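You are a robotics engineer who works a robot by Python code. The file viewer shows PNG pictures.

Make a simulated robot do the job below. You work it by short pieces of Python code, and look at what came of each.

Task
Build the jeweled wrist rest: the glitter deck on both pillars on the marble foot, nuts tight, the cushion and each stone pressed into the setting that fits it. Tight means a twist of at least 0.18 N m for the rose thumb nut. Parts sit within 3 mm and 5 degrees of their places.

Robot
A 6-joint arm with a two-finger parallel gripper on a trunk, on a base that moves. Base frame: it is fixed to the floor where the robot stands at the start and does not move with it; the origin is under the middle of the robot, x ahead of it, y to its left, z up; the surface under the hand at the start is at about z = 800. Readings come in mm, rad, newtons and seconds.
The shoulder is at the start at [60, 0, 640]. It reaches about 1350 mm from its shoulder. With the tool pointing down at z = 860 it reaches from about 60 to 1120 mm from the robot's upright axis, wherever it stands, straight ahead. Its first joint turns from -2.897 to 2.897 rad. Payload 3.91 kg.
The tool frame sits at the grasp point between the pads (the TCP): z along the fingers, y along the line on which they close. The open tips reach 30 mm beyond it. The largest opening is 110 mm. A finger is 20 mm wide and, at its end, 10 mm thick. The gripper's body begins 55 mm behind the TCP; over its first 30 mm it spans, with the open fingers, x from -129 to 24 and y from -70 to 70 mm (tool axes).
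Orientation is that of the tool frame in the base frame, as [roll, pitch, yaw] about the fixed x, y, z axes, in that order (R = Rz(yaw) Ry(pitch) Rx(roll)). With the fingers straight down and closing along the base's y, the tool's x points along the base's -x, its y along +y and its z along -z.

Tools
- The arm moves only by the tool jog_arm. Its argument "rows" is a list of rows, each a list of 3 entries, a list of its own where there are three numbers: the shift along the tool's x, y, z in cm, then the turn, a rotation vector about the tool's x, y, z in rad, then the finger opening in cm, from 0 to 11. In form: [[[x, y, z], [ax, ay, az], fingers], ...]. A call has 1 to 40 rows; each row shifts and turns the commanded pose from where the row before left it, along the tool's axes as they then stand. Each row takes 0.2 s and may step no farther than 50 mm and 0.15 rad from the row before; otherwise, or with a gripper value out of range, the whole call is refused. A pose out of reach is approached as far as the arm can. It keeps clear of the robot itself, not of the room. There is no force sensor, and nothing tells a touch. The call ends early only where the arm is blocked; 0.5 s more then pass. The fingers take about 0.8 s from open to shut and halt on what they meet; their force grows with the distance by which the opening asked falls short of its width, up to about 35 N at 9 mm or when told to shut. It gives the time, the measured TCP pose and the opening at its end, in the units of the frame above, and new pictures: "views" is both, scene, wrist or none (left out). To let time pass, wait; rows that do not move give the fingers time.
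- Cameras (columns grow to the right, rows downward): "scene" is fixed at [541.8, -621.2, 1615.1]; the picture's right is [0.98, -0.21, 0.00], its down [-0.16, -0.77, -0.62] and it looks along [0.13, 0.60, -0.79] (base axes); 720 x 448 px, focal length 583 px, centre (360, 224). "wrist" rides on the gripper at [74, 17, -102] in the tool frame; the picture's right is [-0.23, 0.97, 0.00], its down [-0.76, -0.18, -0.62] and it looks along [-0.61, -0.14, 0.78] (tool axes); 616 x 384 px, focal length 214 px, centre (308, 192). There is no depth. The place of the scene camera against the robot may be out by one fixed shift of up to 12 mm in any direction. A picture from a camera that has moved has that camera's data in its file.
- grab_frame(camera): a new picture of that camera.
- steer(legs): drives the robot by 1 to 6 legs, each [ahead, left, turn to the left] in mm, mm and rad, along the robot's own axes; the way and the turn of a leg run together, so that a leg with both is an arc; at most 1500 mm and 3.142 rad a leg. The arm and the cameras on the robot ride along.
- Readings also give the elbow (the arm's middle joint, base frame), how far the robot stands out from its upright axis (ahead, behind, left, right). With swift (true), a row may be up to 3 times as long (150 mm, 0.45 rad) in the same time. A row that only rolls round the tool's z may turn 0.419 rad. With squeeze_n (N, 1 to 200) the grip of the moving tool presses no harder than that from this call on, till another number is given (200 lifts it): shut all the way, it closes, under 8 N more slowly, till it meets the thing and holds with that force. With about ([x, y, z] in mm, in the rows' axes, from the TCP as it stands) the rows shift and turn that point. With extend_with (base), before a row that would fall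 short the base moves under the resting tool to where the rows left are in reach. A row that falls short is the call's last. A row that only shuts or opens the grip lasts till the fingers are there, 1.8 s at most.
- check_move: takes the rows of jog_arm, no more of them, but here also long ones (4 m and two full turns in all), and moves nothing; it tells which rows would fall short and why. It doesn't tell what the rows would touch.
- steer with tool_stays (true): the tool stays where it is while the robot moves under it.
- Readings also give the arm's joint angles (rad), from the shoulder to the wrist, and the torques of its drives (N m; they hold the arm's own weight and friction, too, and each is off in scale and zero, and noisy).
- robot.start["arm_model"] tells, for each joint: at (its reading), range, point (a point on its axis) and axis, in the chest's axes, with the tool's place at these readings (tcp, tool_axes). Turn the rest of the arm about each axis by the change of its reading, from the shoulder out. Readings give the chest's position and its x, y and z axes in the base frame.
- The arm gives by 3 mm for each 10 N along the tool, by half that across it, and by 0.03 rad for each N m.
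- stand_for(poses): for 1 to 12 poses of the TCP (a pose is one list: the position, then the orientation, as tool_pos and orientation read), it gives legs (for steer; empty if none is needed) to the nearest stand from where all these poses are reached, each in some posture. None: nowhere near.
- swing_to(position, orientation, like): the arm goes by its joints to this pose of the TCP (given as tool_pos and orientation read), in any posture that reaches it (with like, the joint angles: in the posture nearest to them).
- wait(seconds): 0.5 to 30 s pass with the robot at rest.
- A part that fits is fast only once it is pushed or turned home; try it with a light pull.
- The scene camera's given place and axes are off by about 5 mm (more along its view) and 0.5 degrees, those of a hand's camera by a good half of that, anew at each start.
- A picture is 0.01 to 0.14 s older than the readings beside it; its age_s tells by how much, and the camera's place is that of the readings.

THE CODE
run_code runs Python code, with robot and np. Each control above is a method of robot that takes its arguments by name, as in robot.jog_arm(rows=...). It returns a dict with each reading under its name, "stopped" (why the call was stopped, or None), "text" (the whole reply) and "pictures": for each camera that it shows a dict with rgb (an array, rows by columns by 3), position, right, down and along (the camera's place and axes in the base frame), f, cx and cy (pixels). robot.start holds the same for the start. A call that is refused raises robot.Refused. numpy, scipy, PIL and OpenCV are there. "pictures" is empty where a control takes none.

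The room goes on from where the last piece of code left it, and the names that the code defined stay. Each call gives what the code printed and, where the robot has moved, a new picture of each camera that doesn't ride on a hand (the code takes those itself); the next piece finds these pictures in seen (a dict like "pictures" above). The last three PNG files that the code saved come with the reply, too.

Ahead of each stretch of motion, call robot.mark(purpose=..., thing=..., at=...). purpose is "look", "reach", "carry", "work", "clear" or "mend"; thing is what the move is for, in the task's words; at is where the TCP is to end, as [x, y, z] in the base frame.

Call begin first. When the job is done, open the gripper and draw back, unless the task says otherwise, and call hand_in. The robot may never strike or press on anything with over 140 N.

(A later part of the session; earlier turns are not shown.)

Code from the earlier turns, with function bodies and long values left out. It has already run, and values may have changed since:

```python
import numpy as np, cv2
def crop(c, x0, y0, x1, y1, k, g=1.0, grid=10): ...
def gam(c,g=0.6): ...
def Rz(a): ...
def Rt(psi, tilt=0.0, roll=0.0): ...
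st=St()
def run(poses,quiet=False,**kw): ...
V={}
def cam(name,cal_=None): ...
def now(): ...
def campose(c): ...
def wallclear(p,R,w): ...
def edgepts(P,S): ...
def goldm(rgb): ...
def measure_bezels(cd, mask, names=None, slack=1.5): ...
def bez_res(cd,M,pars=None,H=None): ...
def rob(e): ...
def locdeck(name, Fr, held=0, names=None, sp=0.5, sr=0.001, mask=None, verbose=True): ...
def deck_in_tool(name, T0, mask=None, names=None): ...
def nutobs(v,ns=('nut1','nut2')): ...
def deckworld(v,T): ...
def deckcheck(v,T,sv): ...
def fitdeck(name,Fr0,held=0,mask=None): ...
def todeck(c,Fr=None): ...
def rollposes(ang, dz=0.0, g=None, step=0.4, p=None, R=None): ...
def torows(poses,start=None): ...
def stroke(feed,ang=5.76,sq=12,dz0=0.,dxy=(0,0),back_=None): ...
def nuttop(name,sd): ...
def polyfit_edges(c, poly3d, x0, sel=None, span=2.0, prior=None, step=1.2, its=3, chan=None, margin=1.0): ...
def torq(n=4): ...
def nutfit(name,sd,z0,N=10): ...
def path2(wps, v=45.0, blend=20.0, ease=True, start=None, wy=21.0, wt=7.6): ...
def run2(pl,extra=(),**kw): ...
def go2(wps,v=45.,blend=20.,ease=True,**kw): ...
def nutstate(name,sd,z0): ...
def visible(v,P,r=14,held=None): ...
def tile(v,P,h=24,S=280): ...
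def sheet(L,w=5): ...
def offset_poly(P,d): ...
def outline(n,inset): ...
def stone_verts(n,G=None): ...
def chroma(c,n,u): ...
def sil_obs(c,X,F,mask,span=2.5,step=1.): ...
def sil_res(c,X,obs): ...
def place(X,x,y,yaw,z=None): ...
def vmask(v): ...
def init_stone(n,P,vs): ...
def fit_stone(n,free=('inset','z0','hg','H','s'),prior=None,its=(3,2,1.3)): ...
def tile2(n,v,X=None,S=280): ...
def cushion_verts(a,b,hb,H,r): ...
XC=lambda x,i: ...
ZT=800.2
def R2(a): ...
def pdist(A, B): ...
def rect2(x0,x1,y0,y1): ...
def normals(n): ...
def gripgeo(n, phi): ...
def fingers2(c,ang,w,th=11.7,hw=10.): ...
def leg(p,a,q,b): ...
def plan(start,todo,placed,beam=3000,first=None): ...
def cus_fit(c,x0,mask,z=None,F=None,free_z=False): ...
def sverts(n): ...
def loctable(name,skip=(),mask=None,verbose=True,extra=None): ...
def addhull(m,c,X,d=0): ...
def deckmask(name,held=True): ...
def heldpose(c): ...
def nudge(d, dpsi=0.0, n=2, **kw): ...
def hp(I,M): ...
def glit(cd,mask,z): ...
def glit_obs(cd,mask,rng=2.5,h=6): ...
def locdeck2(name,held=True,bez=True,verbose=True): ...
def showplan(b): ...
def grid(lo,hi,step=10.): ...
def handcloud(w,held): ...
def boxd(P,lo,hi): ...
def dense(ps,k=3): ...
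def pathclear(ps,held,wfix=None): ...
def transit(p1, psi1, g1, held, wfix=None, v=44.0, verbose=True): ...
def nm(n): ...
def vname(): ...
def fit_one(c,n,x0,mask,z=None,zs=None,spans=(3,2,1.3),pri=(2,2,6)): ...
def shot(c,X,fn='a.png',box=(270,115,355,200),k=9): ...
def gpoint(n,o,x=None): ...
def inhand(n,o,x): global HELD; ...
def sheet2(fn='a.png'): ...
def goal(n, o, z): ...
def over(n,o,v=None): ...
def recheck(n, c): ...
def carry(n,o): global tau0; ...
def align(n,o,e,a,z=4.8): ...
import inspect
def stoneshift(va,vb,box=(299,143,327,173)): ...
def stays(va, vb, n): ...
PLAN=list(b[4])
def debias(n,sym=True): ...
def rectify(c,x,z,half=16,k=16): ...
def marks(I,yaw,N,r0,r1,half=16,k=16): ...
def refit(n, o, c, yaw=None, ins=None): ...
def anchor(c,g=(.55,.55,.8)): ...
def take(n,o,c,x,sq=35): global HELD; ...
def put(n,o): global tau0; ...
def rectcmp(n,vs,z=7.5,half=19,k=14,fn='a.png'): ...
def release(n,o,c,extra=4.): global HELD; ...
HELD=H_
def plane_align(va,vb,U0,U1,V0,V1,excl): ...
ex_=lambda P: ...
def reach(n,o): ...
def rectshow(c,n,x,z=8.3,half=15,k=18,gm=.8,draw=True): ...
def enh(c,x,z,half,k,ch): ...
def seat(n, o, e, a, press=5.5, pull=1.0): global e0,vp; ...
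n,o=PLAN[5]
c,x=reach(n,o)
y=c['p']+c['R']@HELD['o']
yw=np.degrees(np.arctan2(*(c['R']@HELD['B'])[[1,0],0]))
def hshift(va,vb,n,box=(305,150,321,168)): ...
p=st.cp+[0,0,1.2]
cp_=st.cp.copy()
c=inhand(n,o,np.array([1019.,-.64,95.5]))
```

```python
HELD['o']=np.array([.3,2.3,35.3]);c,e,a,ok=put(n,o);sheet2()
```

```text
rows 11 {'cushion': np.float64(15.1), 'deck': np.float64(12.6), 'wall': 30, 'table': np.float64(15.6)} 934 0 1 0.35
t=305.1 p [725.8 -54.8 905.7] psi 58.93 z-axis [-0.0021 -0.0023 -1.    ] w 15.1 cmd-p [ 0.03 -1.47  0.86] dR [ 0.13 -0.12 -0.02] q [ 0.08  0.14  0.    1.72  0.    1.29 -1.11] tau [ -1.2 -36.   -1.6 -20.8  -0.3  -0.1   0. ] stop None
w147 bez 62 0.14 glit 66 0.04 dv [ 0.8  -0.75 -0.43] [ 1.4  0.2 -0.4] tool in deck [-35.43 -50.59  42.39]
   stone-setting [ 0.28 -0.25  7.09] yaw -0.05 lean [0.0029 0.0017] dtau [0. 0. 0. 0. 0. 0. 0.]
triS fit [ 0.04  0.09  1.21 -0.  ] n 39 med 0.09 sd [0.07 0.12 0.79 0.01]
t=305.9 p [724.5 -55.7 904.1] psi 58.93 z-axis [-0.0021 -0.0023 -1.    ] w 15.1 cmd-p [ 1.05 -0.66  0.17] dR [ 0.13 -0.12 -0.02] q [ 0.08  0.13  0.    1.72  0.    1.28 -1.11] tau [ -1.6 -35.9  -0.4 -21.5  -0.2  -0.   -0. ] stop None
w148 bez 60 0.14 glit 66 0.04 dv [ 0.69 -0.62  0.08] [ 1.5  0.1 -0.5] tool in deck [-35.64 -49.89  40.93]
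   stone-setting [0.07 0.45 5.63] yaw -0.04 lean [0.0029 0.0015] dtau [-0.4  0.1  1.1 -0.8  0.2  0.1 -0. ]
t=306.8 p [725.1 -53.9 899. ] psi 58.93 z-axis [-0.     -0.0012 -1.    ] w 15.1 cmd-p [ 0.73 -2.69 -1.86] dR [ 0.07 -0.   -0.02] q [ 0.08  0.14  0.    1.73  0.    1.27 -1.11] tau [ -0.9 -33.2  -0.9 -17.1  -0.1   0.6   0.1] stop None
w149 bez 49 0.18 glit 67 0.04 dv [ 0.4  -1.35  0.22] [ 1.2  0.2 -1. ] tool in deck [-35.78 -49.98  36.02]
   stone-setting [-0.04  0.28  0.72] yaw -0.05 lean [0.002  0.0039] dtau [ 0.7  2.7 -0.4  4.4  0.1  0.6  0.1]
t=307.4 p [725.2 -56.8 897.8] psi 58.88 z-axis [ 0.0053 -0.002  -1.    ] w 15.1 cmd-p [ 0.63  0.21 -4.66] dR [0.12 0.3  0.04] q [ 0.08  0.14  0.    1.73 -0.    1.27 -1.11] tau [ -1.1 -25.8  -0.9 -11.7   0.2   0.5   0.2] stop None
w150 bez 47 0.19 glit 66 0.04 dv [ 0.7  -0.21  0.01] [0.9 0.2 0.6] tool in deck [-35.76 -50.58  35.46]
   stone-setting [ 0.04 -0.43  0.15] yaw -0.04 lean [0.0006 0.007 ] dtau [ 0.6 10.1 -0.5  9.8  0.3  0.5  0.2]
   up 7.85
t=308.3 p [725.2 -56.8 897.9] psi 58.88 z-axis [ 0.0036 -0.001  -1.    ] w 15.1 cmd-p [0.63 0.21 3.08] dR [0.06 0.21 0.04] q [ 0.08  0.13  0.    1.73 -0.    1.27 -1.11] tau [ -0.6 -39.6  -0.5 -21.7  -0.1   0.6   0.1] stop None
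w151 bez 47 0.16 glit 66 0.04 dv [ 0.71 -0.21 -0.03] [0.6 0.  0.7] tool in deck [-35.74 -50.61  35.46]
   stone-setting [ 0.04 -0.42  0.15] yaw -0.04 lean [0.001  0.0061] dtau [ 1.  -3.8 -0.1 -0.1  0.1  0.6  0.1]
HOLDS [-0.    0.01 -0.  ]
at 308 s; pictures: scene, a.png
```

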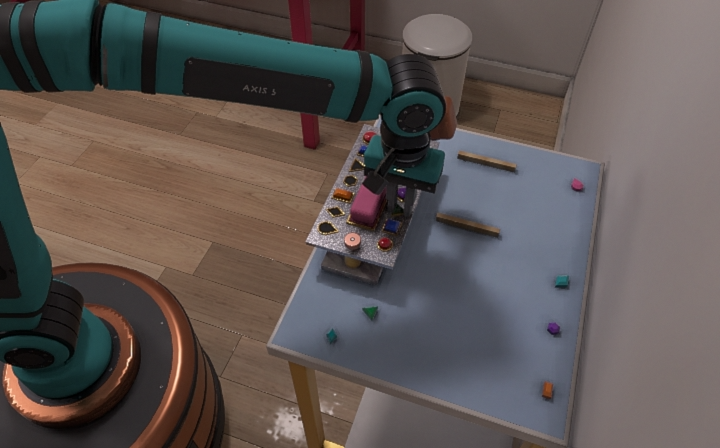

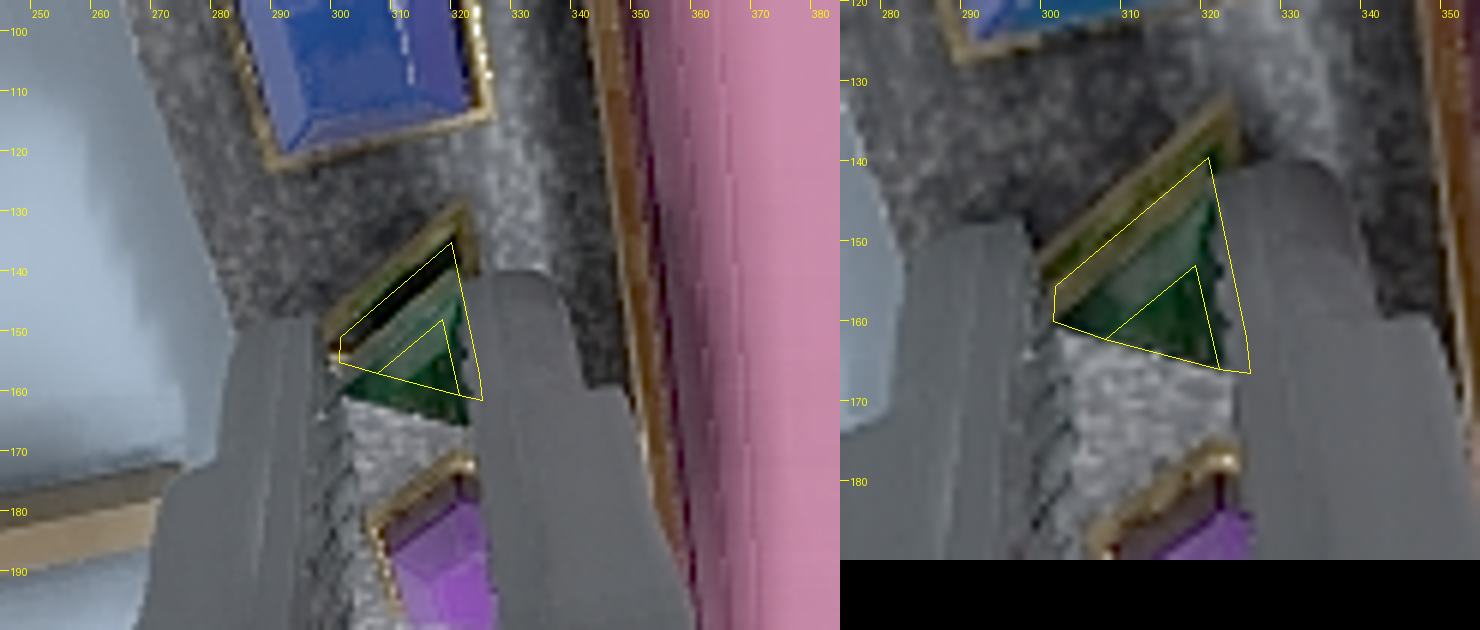

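```python
release(n,o,c,extra=3.2)
n,o=PLAN[6];print(n,o['phi'],o['gc'],o['psi'],o['pl'],o['off']);c,x=reach(n,o);sheet2()
```

```text
hand sprang [-0.45  1.16  1.82] cmd-p [ 0.98 -0.34 -0.06]
rhL 34.42346075204378 [0. 0.] 57.991724784658345 3.335759974943471 28.0
rows 10 {'cushion': np.float64(16.4), 'deck': np.float64(17.6), 'wall': 10, 'table': np.float64(31.9)} 934 0 1 0.35
t=312.3 p [ 932.5 -187.7  856.8] psi 57.79 z-axis [-0.0027  0.0005 -1.    ] w 81.7 cmd-p [ 2.14 -0.97  0.1 ] dR [-0.03 -0.16  0.2 ] q [ 0.21  0.54  0.    1.23  0.    1.38 -1.22] tau [ -1.2 -59.7  -0.2 -21.3  -0.2   0.1   0.2] stop None
w153 table [('hexS', 71)] dv [0.71 0.03 0.28] [-0.1 -0.1  0.3] p [ 933.46 -188.03  857.29] psi 57.84
rhL fit [ 961.12 -203.22  112.17   -0.  ] n 97 med 0.33 sd [0.09 0.07 0.54 0.01]
was [ 960.09 -204.54  113.57] tool [ 933.46 -188.03  857.29] target [ 937.38 -188.38  834.9 ] wall {'body': 15, 'box': 11, 'cam': 78, 'f1': 118, 'f2': 21, 'g1': 117, 'g2': 17, 'fl': 35, 'j5': 13}
at 312 s; pictures: scene, b.png, a.png
```

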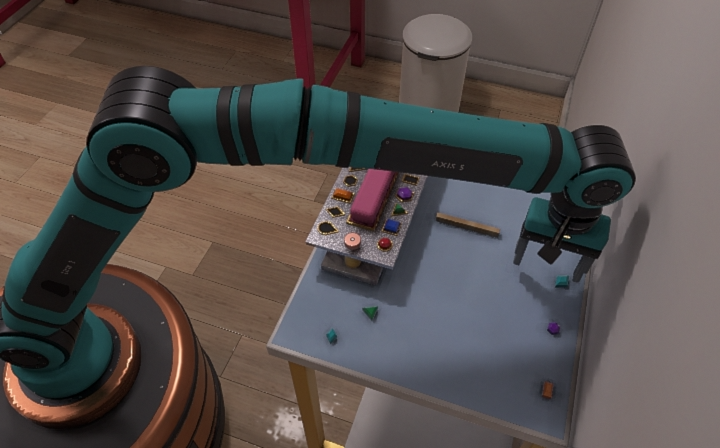

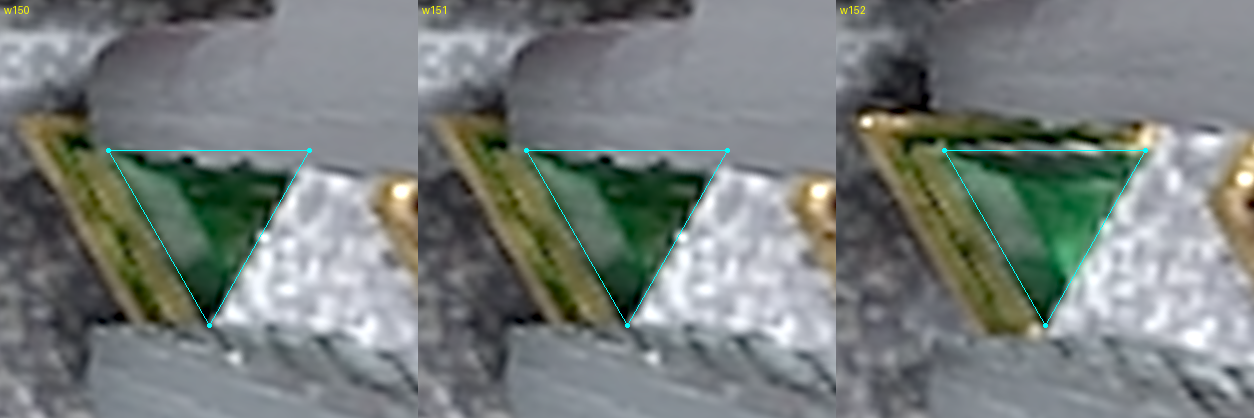

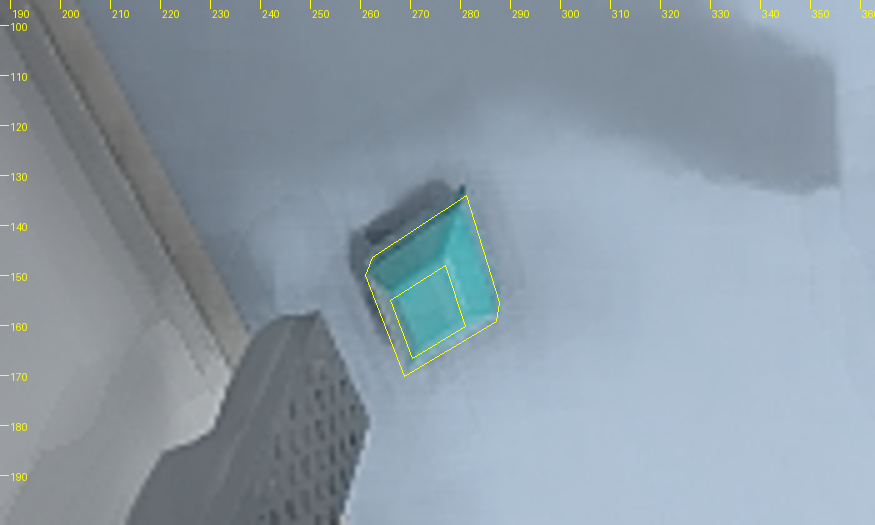

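```python
src=inspect.getsource(seat).replace('up=.5*(press+pull+e0[2])+.5*((d[1]+d[3])/2.45+.9)','up=.5*(press+pull+e0[2])+.5*((d[1]+d[3])/2.45+.9)-.45');exec(src)
def showhand(c,n):
    y=c['p']+c['R']@HELD['o'];yw=np.degrees(np.arctan2(*(c['R']@HELD['B'])[[1,0],0]));return rectshow(c,n,(y[0],y[1],yw),half=19,k=18)
st.im=[];c=take(n,o,c,x);st.im.append(showhand(c,n));print(campose(V['w%d'%st.k])[0]);sheet2()
```

```text
w154 table [('rhL', 91)] dv [-0.54 -0.39 -0.12] [-0.   0.1 -0.1] p [ 937.29 -187.82  834.56] psi 57.80
   landed off [-0.09  0.56 -1.14]
t=314.3 p [ 936.8 -187.8  834.9] psi 57.73 z-axis [-0.0033  0.0033 -1.    ] w 16.8 cmd-p [ 0.58 -0.58  1.14] dR [-0.19 -0.19  0.26] q [ 0.21  0.55  0.    1.24  0.    1.35 -1.22] tau [ -0.4 -59.9  -0.7 -21.1  -0.3   0.3   0.2] stop None
w155 table [('hexS', 59)] dv [0.29 0.19 0.13] [-0.  -0.   0.1] p [ 937.29 -187.95  835.47] psi 57.77
rhL fit [ 936.01 -189.84  114.12    0.  ] n 69 med 0.14 sd [0.13 0.05 0.44 0.01]
   expected [ 937.04 -188.04  113.35]
   in hand [ 2.34 -0.12 35.26] expected [ 0.27 -0.03 35.27] dyaw 0.77 width 16.8 of 17.4
[ 937.19154681 -188.47827355  835.78342824]
at 314 s; pictures: scene, a.png
```

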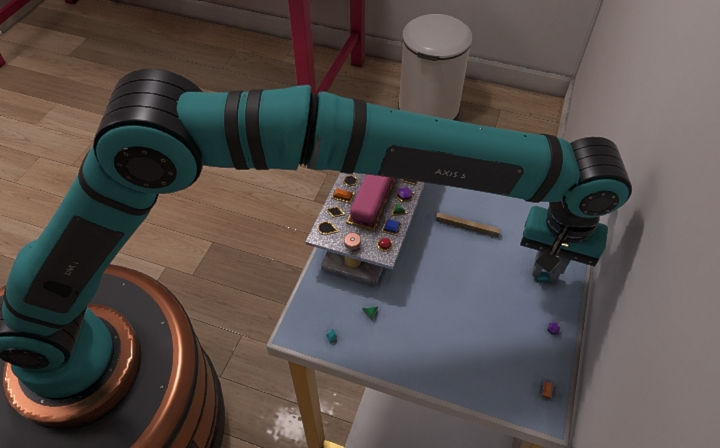

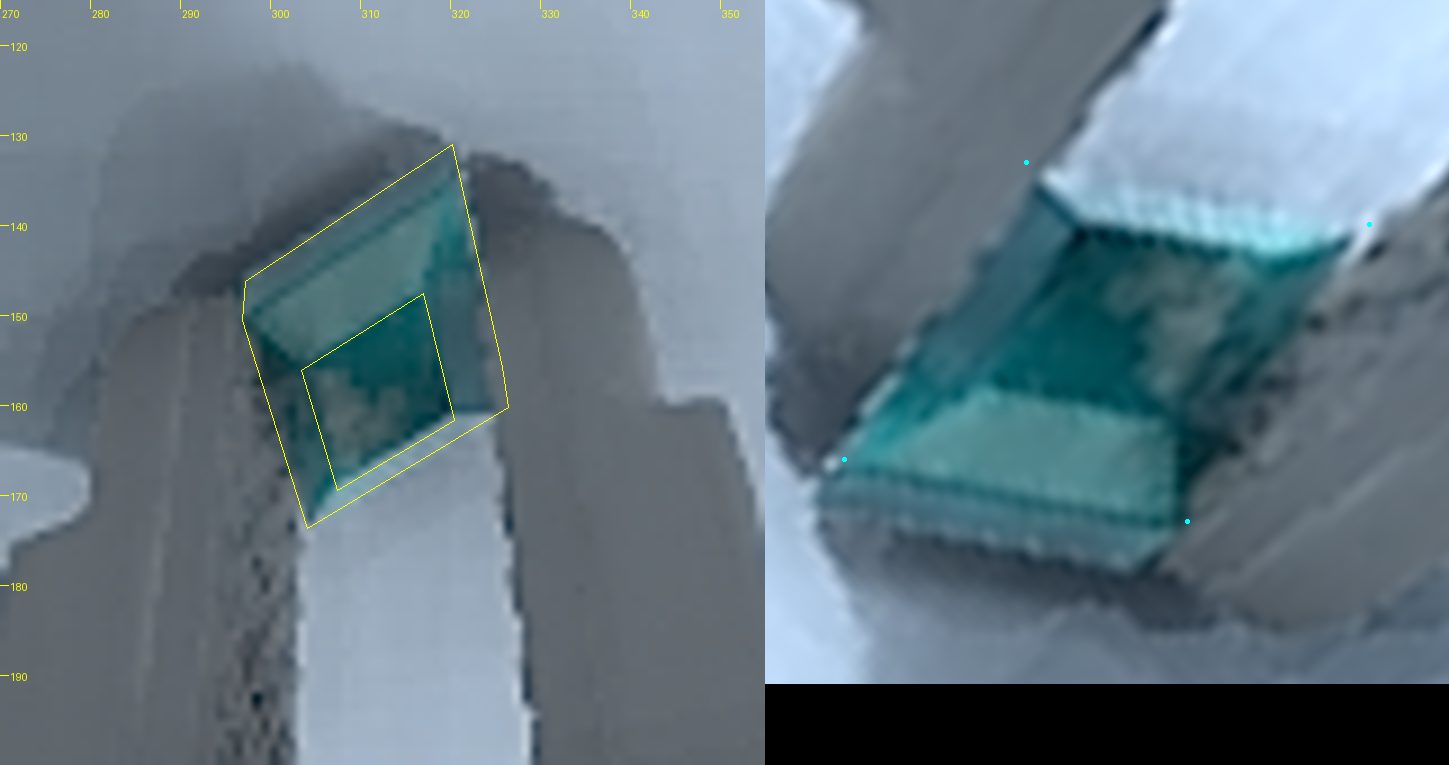

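```python
HELD['B']=c['R'].T@Rz(113.7);HELD['o']=np.array([2.34+.35,-.05,35.05]);c,e,a,ok=put(n,o);sheet2()
```

```text
rows 11 {'cushion': np.float64(11.7), 'deck': np.float64(5.0), 'wall': 8, 'table': np.float64(14.1)} 924 0 1 0.35
t=317.6 p [781.1  38.1 905.3] psi 2.61 z-axis [-0.003  -0.0007 -1.    ] w 16.8 cmd-p [ 1.2  -0.85  1.01] dR [ 0.04 -0.17  0.28] q [-0.05  0.22  0.    1.6   0.    1.31  0.  ] tau [ -1.1 -41.3  -0.8 -20.5  -0.4  -0.2   0.2] stop None
w156 bez 32 0.32 glit 80 0.12 dv [ 1.49 -0.95  0.48] [ 0.8 -1.8  1.8] tool in deck [ 73.94 -49.7   42.19]
   stone-setting [0.42 0.47 7.13] yaw -0.16 lean [0.0046 0.0025] dtau [0. 0. 0. 0. 0. 0. 0.]
rhL fit [ 0.11  0.08  2.45 -0.  ] n 31 med 0.07 sd [0.08 0.19 0.92 0.01]
t=318.5 p [782.3  38.1 903.9] psi 2.61 z-axis [-0.003  -0.0007 -1.    ] w 16.8 cmd-p [ 0.15 -1.33  0.08] dR [ 0.04 -0.17  0.28] q [-0.05  0.22  0.    1.6  -0.    1.31  0.  ] tau [ -1.7 -41.8  -1.3 -19.9  -0.4  -0.    0.2] stop None
w157 bez 32 0.47 glit 78 0.1 dv [ 0.21 -0.57 -0.25] [ 1.5 -1.4  0.6] tool in deck [ 73.2  -50.46  40.59]
   stone-setting [-0.32 -0.28  5.54] yaw -0.16 lean [0.0048 0.0024] dtau [-0.6 -0.6 -0.5  0.6  0.   0.1  0. ]
t=319.4 p [782.2  37.3 899.7] psi 2.67 z-axis [ 0.002   0.0007 -1.    ] w 16.8 cmd-p [ 0.19 -0.19 -2.76] dR [-0.04  0.11  0.23] q [-0.05  0.23  0.    1.61  0.    1.3   0.  ] tau [  0.  -36.4  -1.5 -17.7  -0.8  -0.    0.1] stop None
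w158 bez 32 0.38 glit 76 0.13 dv [-0.12 -0.33  0.31] [ 1.3 -1.4  0.6] tool in deck [ 73.24 -50.02  36.17]
   stone-setting [-0.19  0.07  1.11] yaw -0.12 lean [0.002 0.005] dtau [ 1.8  5.4 -0.2  2.1 -0.4 -0.  -0.1]
t=319.9 p [782.2  37.3 899.7] psi 2.67 z-axis [ 0.002   0.0007 -1.    ] w 16.8 cmd-p [ 0.19 -0.19 -6.76] dR [-0.04  0.11  0.23] q [-0.05  0.23  0.    1.61  0.    1.3   0.  ] tau [ -0.4 -31.4  -1.1 -13.1  -0.6   0.3   0.1] stop None
w159 bez 32 0.4 glit 76 0.13 dv [-0.09 -0.31  0.27] [ 1.4 -1.5  0.5] tool in deck [ 73.22 -50.01  36.13]
   stone-setting [-0.19  0.06  1.06] yaw -0.13 lean [0.0014 0.0054] dtau [ 1.3 10.5  0.2  6.8 -0.2  0.3 -0.1]
NOT HOME
at 320 s; pictures: scene, a.png
```

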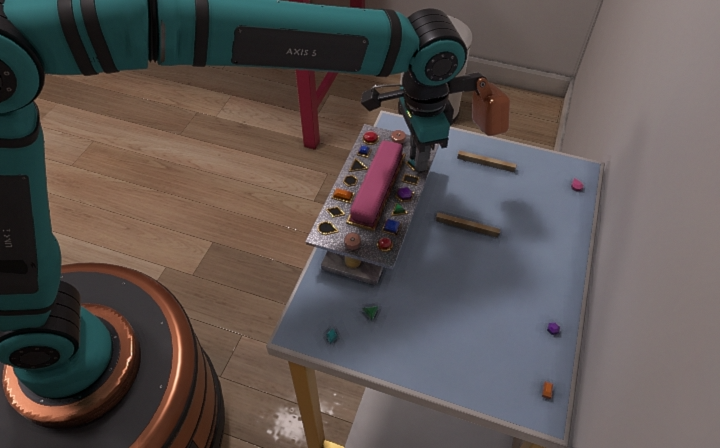

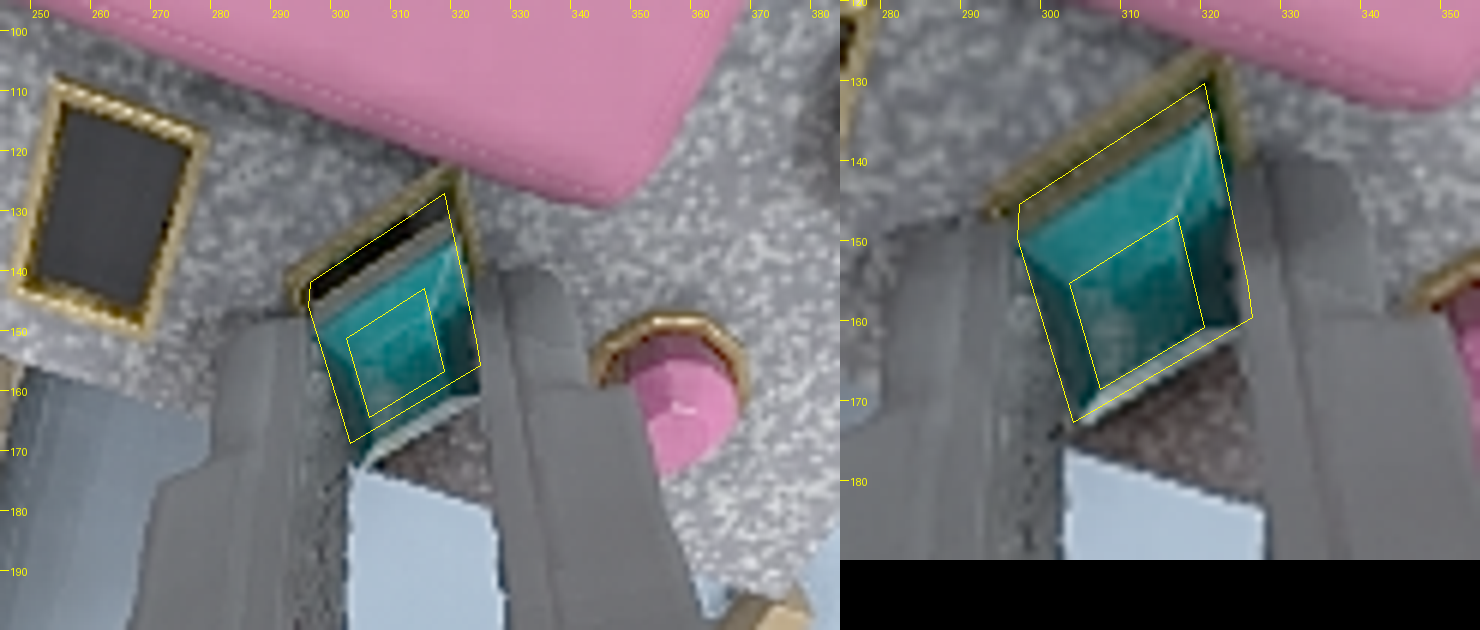

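```python
nudge([0,0,-3],n=2);c,e0,a=over(n,o);vp='w%d'%st.k;print(hshift('w157',vp,n,(303,140,321,168)))
```

```text
t=320.5 p [782.2  37.3 899.6] psi 2.67 z-axis [ 0.0001 -0.0016 -1.    ] w 16.8 cmd-p [ 0.19 -0.19 -9.66] dR [0.09 0.   0.23] q [-0.05  0.23  0.    1.61 -0.    1.3   0.  ] tau [ -1.1 -24.6  -0.8  -9.5  -0.1  -0.4   0.1] stop None
w160 bez 32 0.39 glit 77 0.11 dv [-0.09 -0.32  0.29] [ 1.7 -1.8  0.4] tool in deck [ 73.3  -50.04  36.1 ]
   stone-setting [-0.18  0.04  1.04] yaw -0.13 lean [0.0036 0.005 ] dtau [ 0.6 17.3  0.5 10.4  0.3 -0.4 -0.1]
(array([-0.06,  0.1 ], dtype=float32), 0.956)
at 321 s; pictures: scene
```

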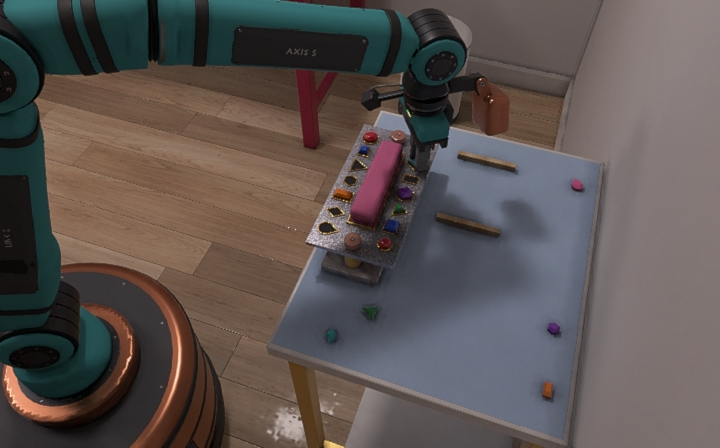

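```python
p0=st.cp.copy();run([(p0+[0,0,10.7*f],st.cR,0) for f in (.35,.68,.88,.97,1)]);c,e,a=over(n,o);print((e-e0).round(2))
```

```text
t=321.7 p [782.4  37.3 899.2] psi 2.90 z-axis [-0.002  -0.0007 -1.    ] w 16.8 cmd-p [-0.01 -0.19  1.44] dR [ 0.04 -0.11 -0.  ] q [-0.05  0.23  0.    1.61  0.    1.3   0.  ] tau [ -1.3 -43.2  -0.5 -23.5  -0.3  -1.    0.2] stop None
w161 bez 32 0.36 glit 77 0.13 dv [ 0.04 -0.06 -0.05] [ 1.3 -1.3  0.6] tool in deck [ 73.37 -50.15  35.71]
   stone-setting [-0.19  0.07  0.66] yaw 0.07 lean [0.0054 0.0012] dtau [ 0.4 -1.4  0.8 -3.6  0.1 -1.  -0. ]
[-0.01  0.03 -0.38]
at 322 s; pictures: scene
```

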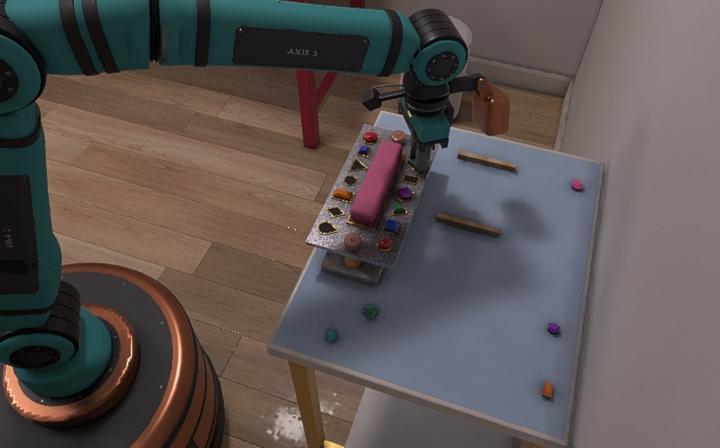

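```python
release(n,o,c,extra=3.2)
n,o=PLAN[7];print(n,o['phi'],o['gc'],o['psi'],o['pl'],o['off'],o.get('psi0'));c,x=reach(n,o);st.im.append(rectshow(c,n,x,half=19,k=14));sheet2()
```

```text
hand sprang [ 0.78 -0.87  1.74] cmd-p [-0.91 -0.23 -0.57]
dropL 144.6 [-0.62709934  1.93180117] 58.0 -66.48770077710026 33.0 51.67737215963177
rows 11 {'cushion': np.float64(11.3), 'deck': np.float64(10.5), 'wall': 11, 'table': np.float64(31.0)} 924 0 1 0.35
t=325.2 p [1041.9    1.   856.7] psi 58.02 z-axis [-0.0002 -0.0011 -1.    ] w 93.5 cmd-p [ 1.51 -0.6   0.2 ] dR [ 0.06 -0.01 -0.02] q [-0.    0.72  0.    0.91 -0.    1.51 -1.01] tau [ -1.5 -68.8  -0.9 -20.4  -0.3   0.1   0.1] stop None
dropL fit [1072.72  -16.16  174.26    0.  ] n 89 med 0.21 sd [0.07 0.08 0.63 0.01]
was [1072.57  -16.16  177.08] tool [1042.15    1.6   856.64] target [1045.17   -0.66  834.9 ] wall {'body': 20, 'box': 17, 'cam': 83, 'f1': 129, 'f2': 21, 'g1': 129, 'g2': 17, 'fl': 40, 'j5': 13}
at 325 s; pictures: scene, b.png, a.png
```

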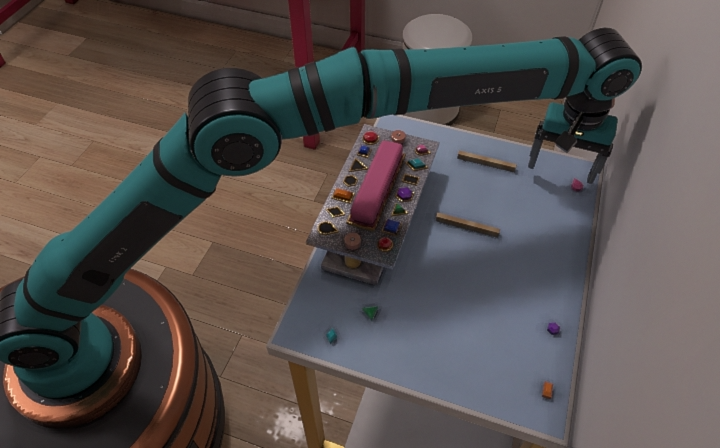

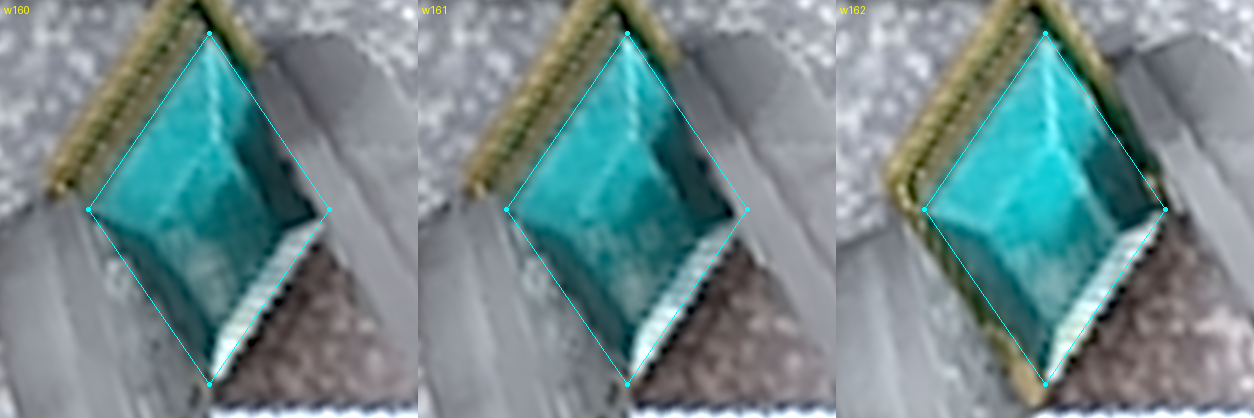

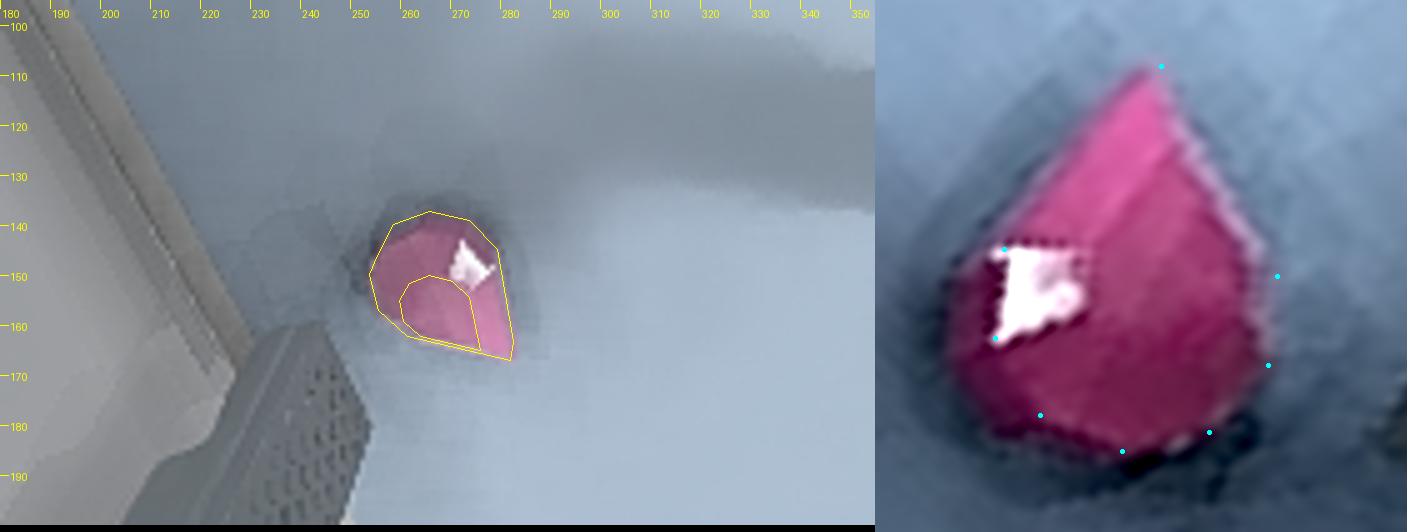

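```python
src=inspect.getsource(take).replace('def take(n,o,c,x,sq=35):','def take(n,o,c,x,sq=35,dp=None):').replace("    wo=o['wo'] if","    dpsi=dpsi if dp is None else dp\n    wo=o['wo'] if");exec(src)
o['psi']=56.;print(wallclear(gpoint(n,o,x),Rt(56),o['wo']))
st.im=[];c=take(n,o,c,x,dp=-2.);st.im.append(showhand(c,n));print(campose(V['w%d'%st.k])[0]);sheet2()
```

```text
{'body': 16, 'box': 8, 'cam': 82, 'f1': 126, 'f2': 16, 'g1': 126, 'g2': 11, 'fl': 37, 'j5': 9}
w164 table [('dropL', 83)] dv [-0.07  0.38 -0.05] [0.  0.  0.1] p [1046.76    0.11  834.11] psi 56.02
   landed off [ 0.97 -0.2  -1.59]
t=327.7 p [1045.6   -1.1  835.3] psi 56.01 z-axis [-0.0022 -0.0022 -1.    ] w 18.7 cmd-p [0.19 1.41 1.19] dR [ 0.12 -0.12 -0.01] q [ 0.    0.73  0.    0.92 -0.    1.48 -0.98] tau [ -0.3 -69.1  -1.3 -20.9  -0.3  -0.    0.2] stop None
dropL fit [1045.63    0.28  177.5     0.  ] n 60 med 0.24 sd [0.08 0.1  0.77 0.01]
   expected [1046.2     1.49  181.41]
   in hand [-1.24  1.42 35.5 ] expected [-2.56  1.63 35.49] dyaw -3.91 width 18.7 of 20.0
[1046.73238263   -1.85038229  836.09978366]
at 328 s; pictures: scene, a.png
```

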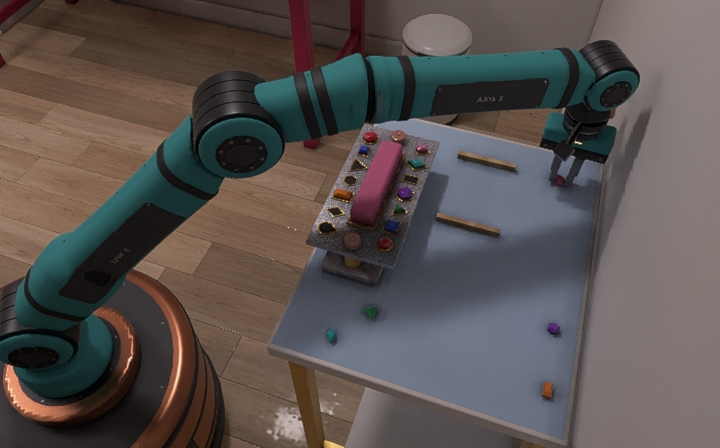

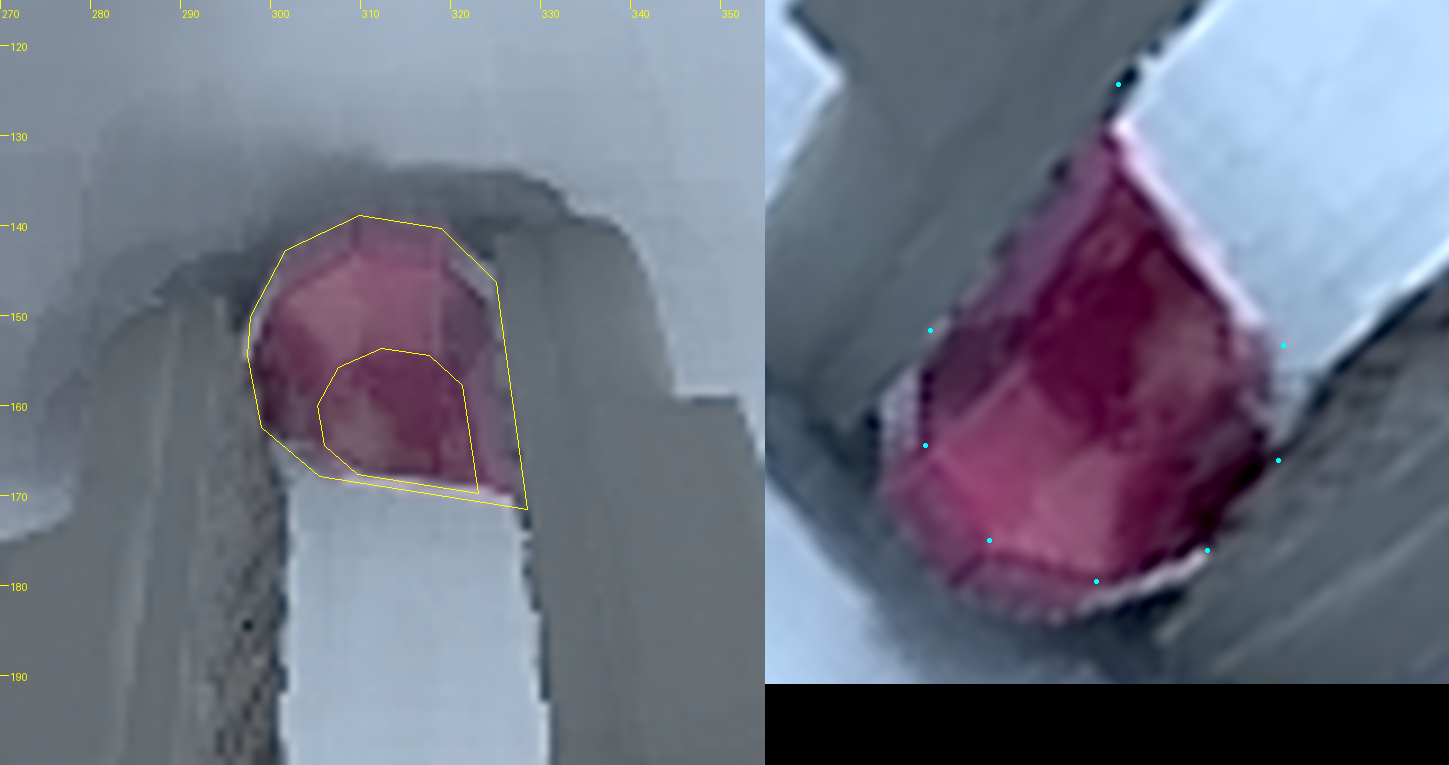

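```python
X=refit(n,o,c,yaw=179.8);im1=showhand(c,n);o_fit=HELD['o'].copy()
y=np.array([1045.63-.15,.28-.7,ZT]);HELD['o']=c['R'].T@(y-c['p']);print(HELD['o']);im2=showhand(c,n)
P=np.array(sverts(n))[:8]@HELD['B'].T+HELD['o'];print('y span',P[:,1].min().round(2),P[:,1].max().round(2))
st.im=[im1,im2];sheet2()
```

```text
dropL fit [1045.58    0.5   179.8     0.  ] n 60 med 0.36 sd [0.08 0.11 0.05 0.01]
[-1.39  1.59 35.5 ]
[-0.5768853   1.15357686 35.49877562]
y span -10.42 9.43
at 328 s; pictures: a.png
```

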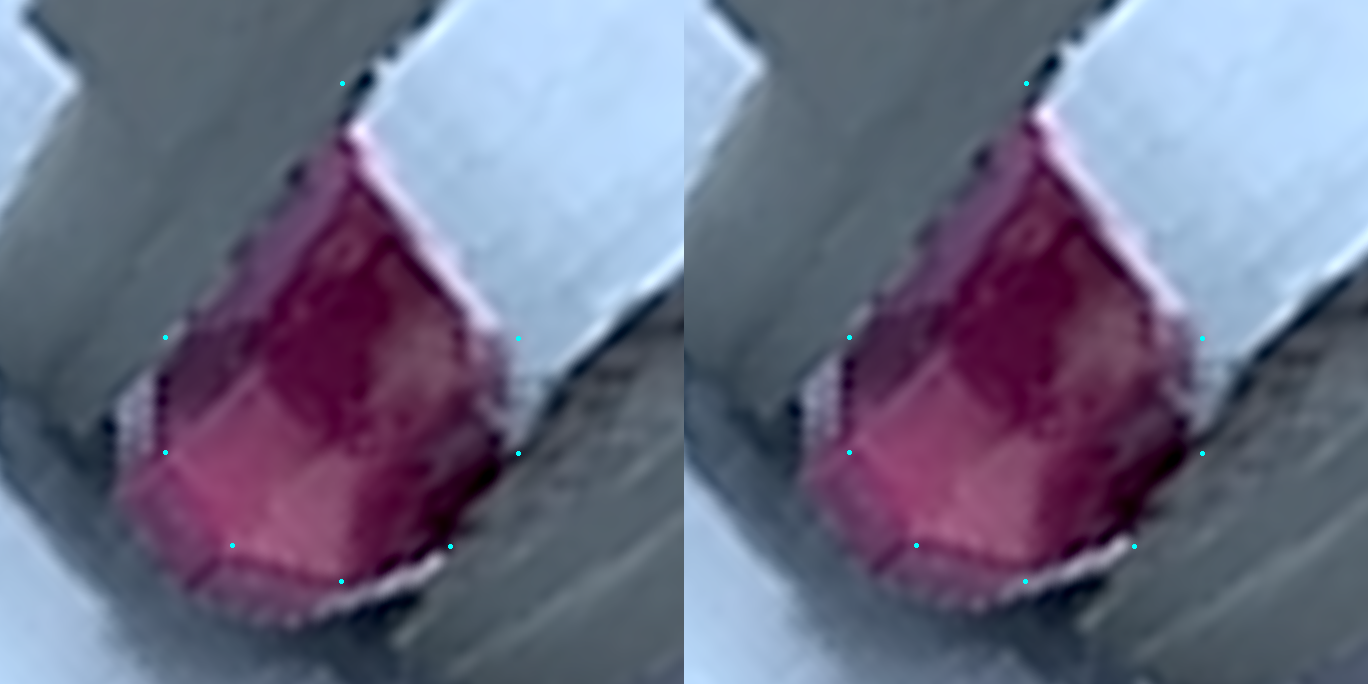

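```python
HELD['o']=np.array([-.9,1.6,35.1]);c,e,a,ok=put(n,o);sheet2()
```

```text
rows 19 {'cushion': np.float64(10.7), 'deck': np.float64(15.4), 'wall': 8, 'table': np.float64(14.7)} 944 0 1 0.35
t=331.9 p [602.1 -65.8 906.8] psi -64.89 z-axis [-0.0046 -0.0033 -1.    ] w 18.7 cmd-p [ 0.37 -1.31 -0.44] dR [ 0.19 -0.27 -0.06] q [ 0.12 -0.06  0.    1.94 -0.    1.27  1.01] tau [ -1.7 -23.4  -1.2 -19.5  -0.6   0.    0. ] stop None
w166 bez 53 0.2 glit 52 0.04 dv [ 0.32 -1.2   0.41] [-0.2 -0.3  0.1] tool in deck [-108.26   49.77   43.42]
   stone-setting [0.35 0.19 8.31] yaw 0.08 lean [0.0078 0.0001] dtau [0. 0. 0. 0. 0. 0. 0.]
dropL fit [-0.02  0.29 -2.98  0.  ] n 59 med 0.19 sd [0.1  0.11 0.81 0.01]
t=333.0 p [601.6 -66.1 901.9] psi -64.84 z-axis [-0.0051 -0.0024 -1.    ] w 18.7 cmd-p [ 0.86 -1.33  0.95] dR [ 0.14 -0.29 -0.12] q [ 0.12 -0.06  0.    1.95 -0.    1.26  1.01] tau [ -0.6 -21.9  -1.  -19.7  -0.6   0.    0.3] stop None
w167 bez 49 0.19 glit 50 0.04 dv [ 0.34 -0.93  0.22] [-0.1 -1.3  0. ] tool in deck [-109.06   49.58   39.04]
   stone-setting [-0.42 -0.01  3.93] yaw 0.12 lean [0.0069 0.0007] dtau [ 1.1  1.5  0.3 -0.2  0.1  0.   0.2]
t=333.8 p [602.9 -66.3 898.6] psi -64.83 z-axis [-0.005  -0.0001 -1.    ] w 18.7 cmd-p [-0.28 -0.83 -1.18] dR [ 0.01 -0.29 -0.12] q [ 0.12 -0.06  0.    1.95  0.    1.25  1.01] tau [  0.3 -22.2  -0.6 -18.9  -0.7  -0.    0. ] stop None
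w168 bez 49 0.22 glit 48 0.03 dv [-0.31 -0.61  0.59] [-0.7 -0.9 -0.5] tool in deck [-108.62   49.87   36.33]
   stone-setting [0.1  0.3  1.23] yaw 0.14 lean [ 0.0047 -0.0001] dtau [ 0.9 -0.3  0.3  0.8 -0.1 -0.1 -0.3]
t=334.5 p [602.8 -66.3 898.6] psi -64.84 z-axis [-0.0023 -0.0011 -1.    ] w 18.7 cmd-p [-0.18 -0.83 -5.18] dR [ 0.06 -0.13 -0.12] q [ 0.12 -0.06  0.    1.95  0.    1.25  1.01] tau [  1.5 -15.7  -0.9 -14.5  -1.2  -0.    0.2] stop None
w169 bez 49 0.19 glit 48 0.03 dv [-0.32 -0.64  0.6 ] [-0.3 -1.  -0.5] tool in deck [-108.66   49.93   36.32]
   stone-setting [0.1  0.3  1.22] yaw 0.13 lean [0.0038 0.0019] dtau [ 2.   6.2  0.   5.2 -0.7 -0.1 -0.1]
NOT HOME
at 334 s; pictures: scene, a.png
```

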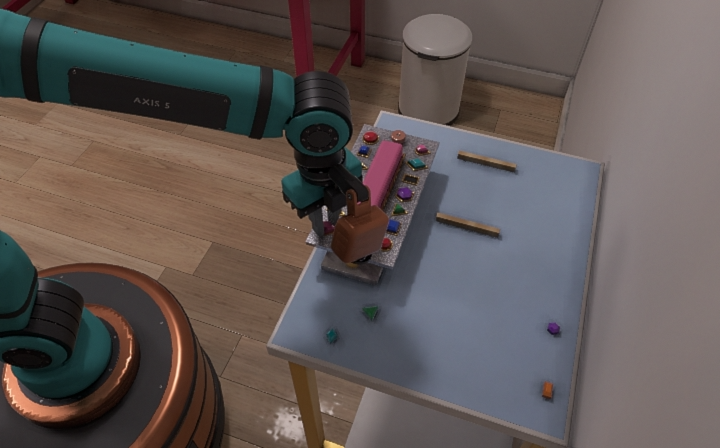

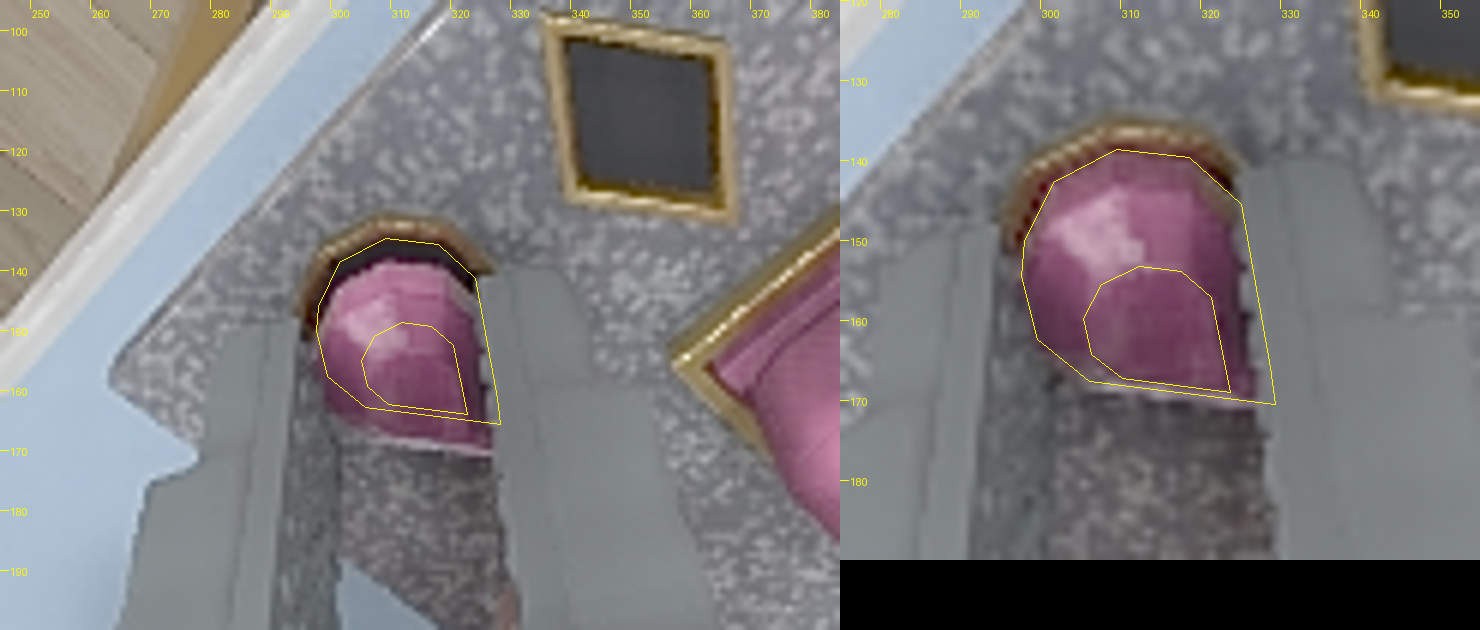

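```python
nudge([0,0,-4],n=2);c,e0,a=over(n,o);vp='w%d'%st.k;print(hshift('w167',vp,n,(303,142,323,168)));rectcmp(n,['w168',vp],z=8.3)
```

```text
t=335.1 p [602.8 -66.2 898.5] psi -64.89 z-axis [-0.0015 -0.0029 -1.    ] w 18.7 cmd-p [-0.18 -0.93 -9.08] dR [ 0.17 -0.09 -0.06] q [ 0.12 -0.06  0.    1.95 -0.    1.25  1.01] tau [-1.7 -8.6 -1.1 -8.1 -0.6 -0.   0.1] stop None
w170 bez 49 0.18 glit 48 0.04 dv [-0.05 -0.85  0.73] [-0.2 -1.1  0.6] tool in deck [-108.62   49.99   36.28]
   stone-setting [0.09 0.3  1.18] yaw 0.10 lean [0.0048 0.0036] dtau [-1.2 13.3 -0.1 11.6 -0.  -0.1 -0.2]
(array([0.05, 0.27], dtype=float32), 0.977)
at 335 s; pictures: scene, a.png
```

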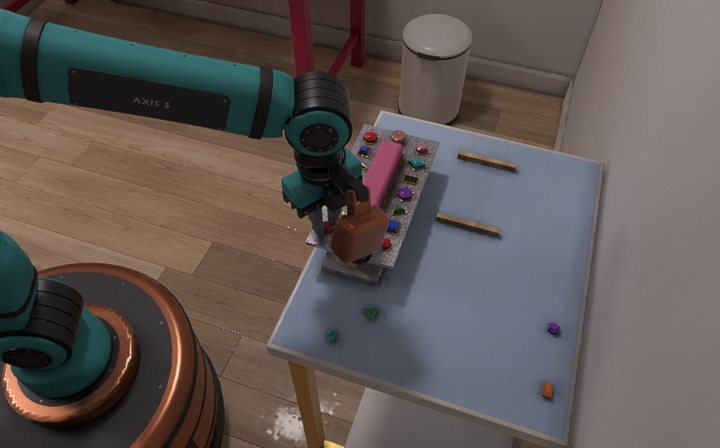

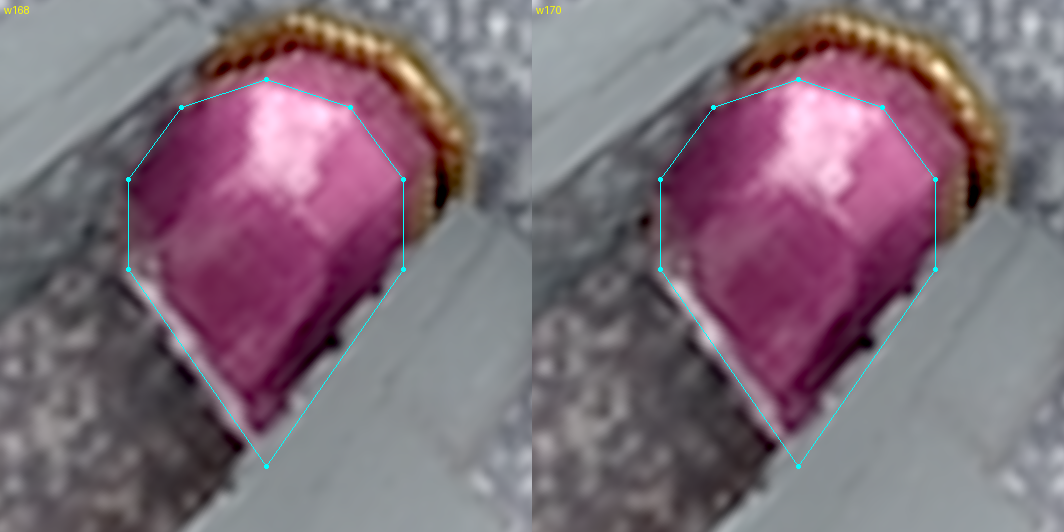

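```python
p0=st.cp.copy();run([(p0+[0,0,10.7*f],st.cR,0) for f in (.35,.68,.88,.97,1)]);c,e,a=over(n,o);print((e-e0).round(2))
```

```text
t=336.1 p [602.9 -66.2 898.5] psi -64.72 z-axis [-0.0043 -0.0064 -1.    ] w 18.7 cmd-p [-0.28 -0.93  1.62] dR [ 0.37 -0.24 -0.23] q [ 0.12 -0.06  0.    1.95 -0.    1.25  1.01] tau [ -2.5 -22.6  -0.7 -19.5  -0.1  -0.2   0.1] stop None
w171 bez 48 0.18 glit 48 0.04 dv [ 0.29 -0.62  0.73] [ 0.3 -0.8 -1.6] tool in deck [-108.53   49.91   36.21]
   stone-setting [0.08 0.29 1.11] yaw 0.15 lean [0.0079 0.0014] dtau [-1.9 -0.7  0.2  0.2  0.5 -0.2 -0.2]
[-0.01 -0.01 -0.07]
at 336 s; pictures: scene
```

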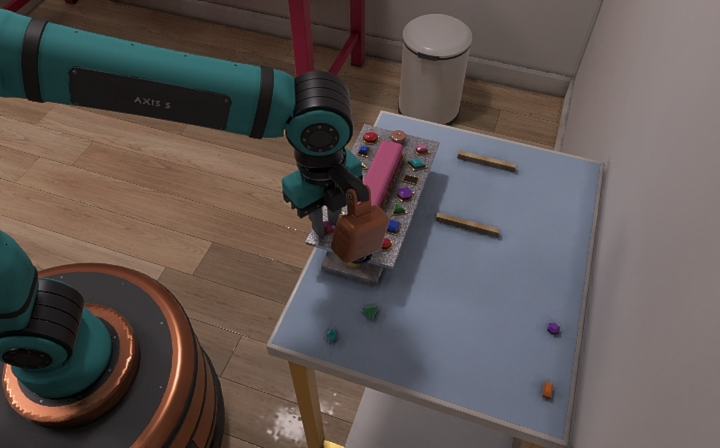

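```python
nudge([0,0,.8],n=1);c,e,a=over(n,o);print((e-e0).round(2))
if np.linalg.norm(e-e0)<.25:release(n,o,c)
```

```text
t=336.5 p [603.  -66.2 898.5] psi -64.72 z-axis [-0.0051 -0.0046 -1.    ] w 18.7 cmd-p [-0.38 -0.93  2.42] dR [ 0.26 -0.29 -0.23] q [ 0.12 -0.06  0.    1.95 -0.    1.25  1.01] tau [ -1.2 -22.7  -1.3 -21.9  -0.4  -0.6   0.1] stop None
w172 bez 48 0.18 glit 48 0.04 dv [ 0.23 -0.59  0.72] [-0.2 -0.9 -1.5] tool in deck [-108.54   49.86   36.21]
   stone-setting [0.07 0.29 1.11] yaw 0.15 lean [0.0077 0.0002] dtau [-0.6 -0.8 -0.3 -2.2  0.2 -0.7 -0.2]
[-0.01 -0.01 -0.07]
   hand sprang [ 0.05 -0.34  0.86] cmd-p [-0.13 -0.25  0.08]
at 337 s; pictures: scene, b.png
```

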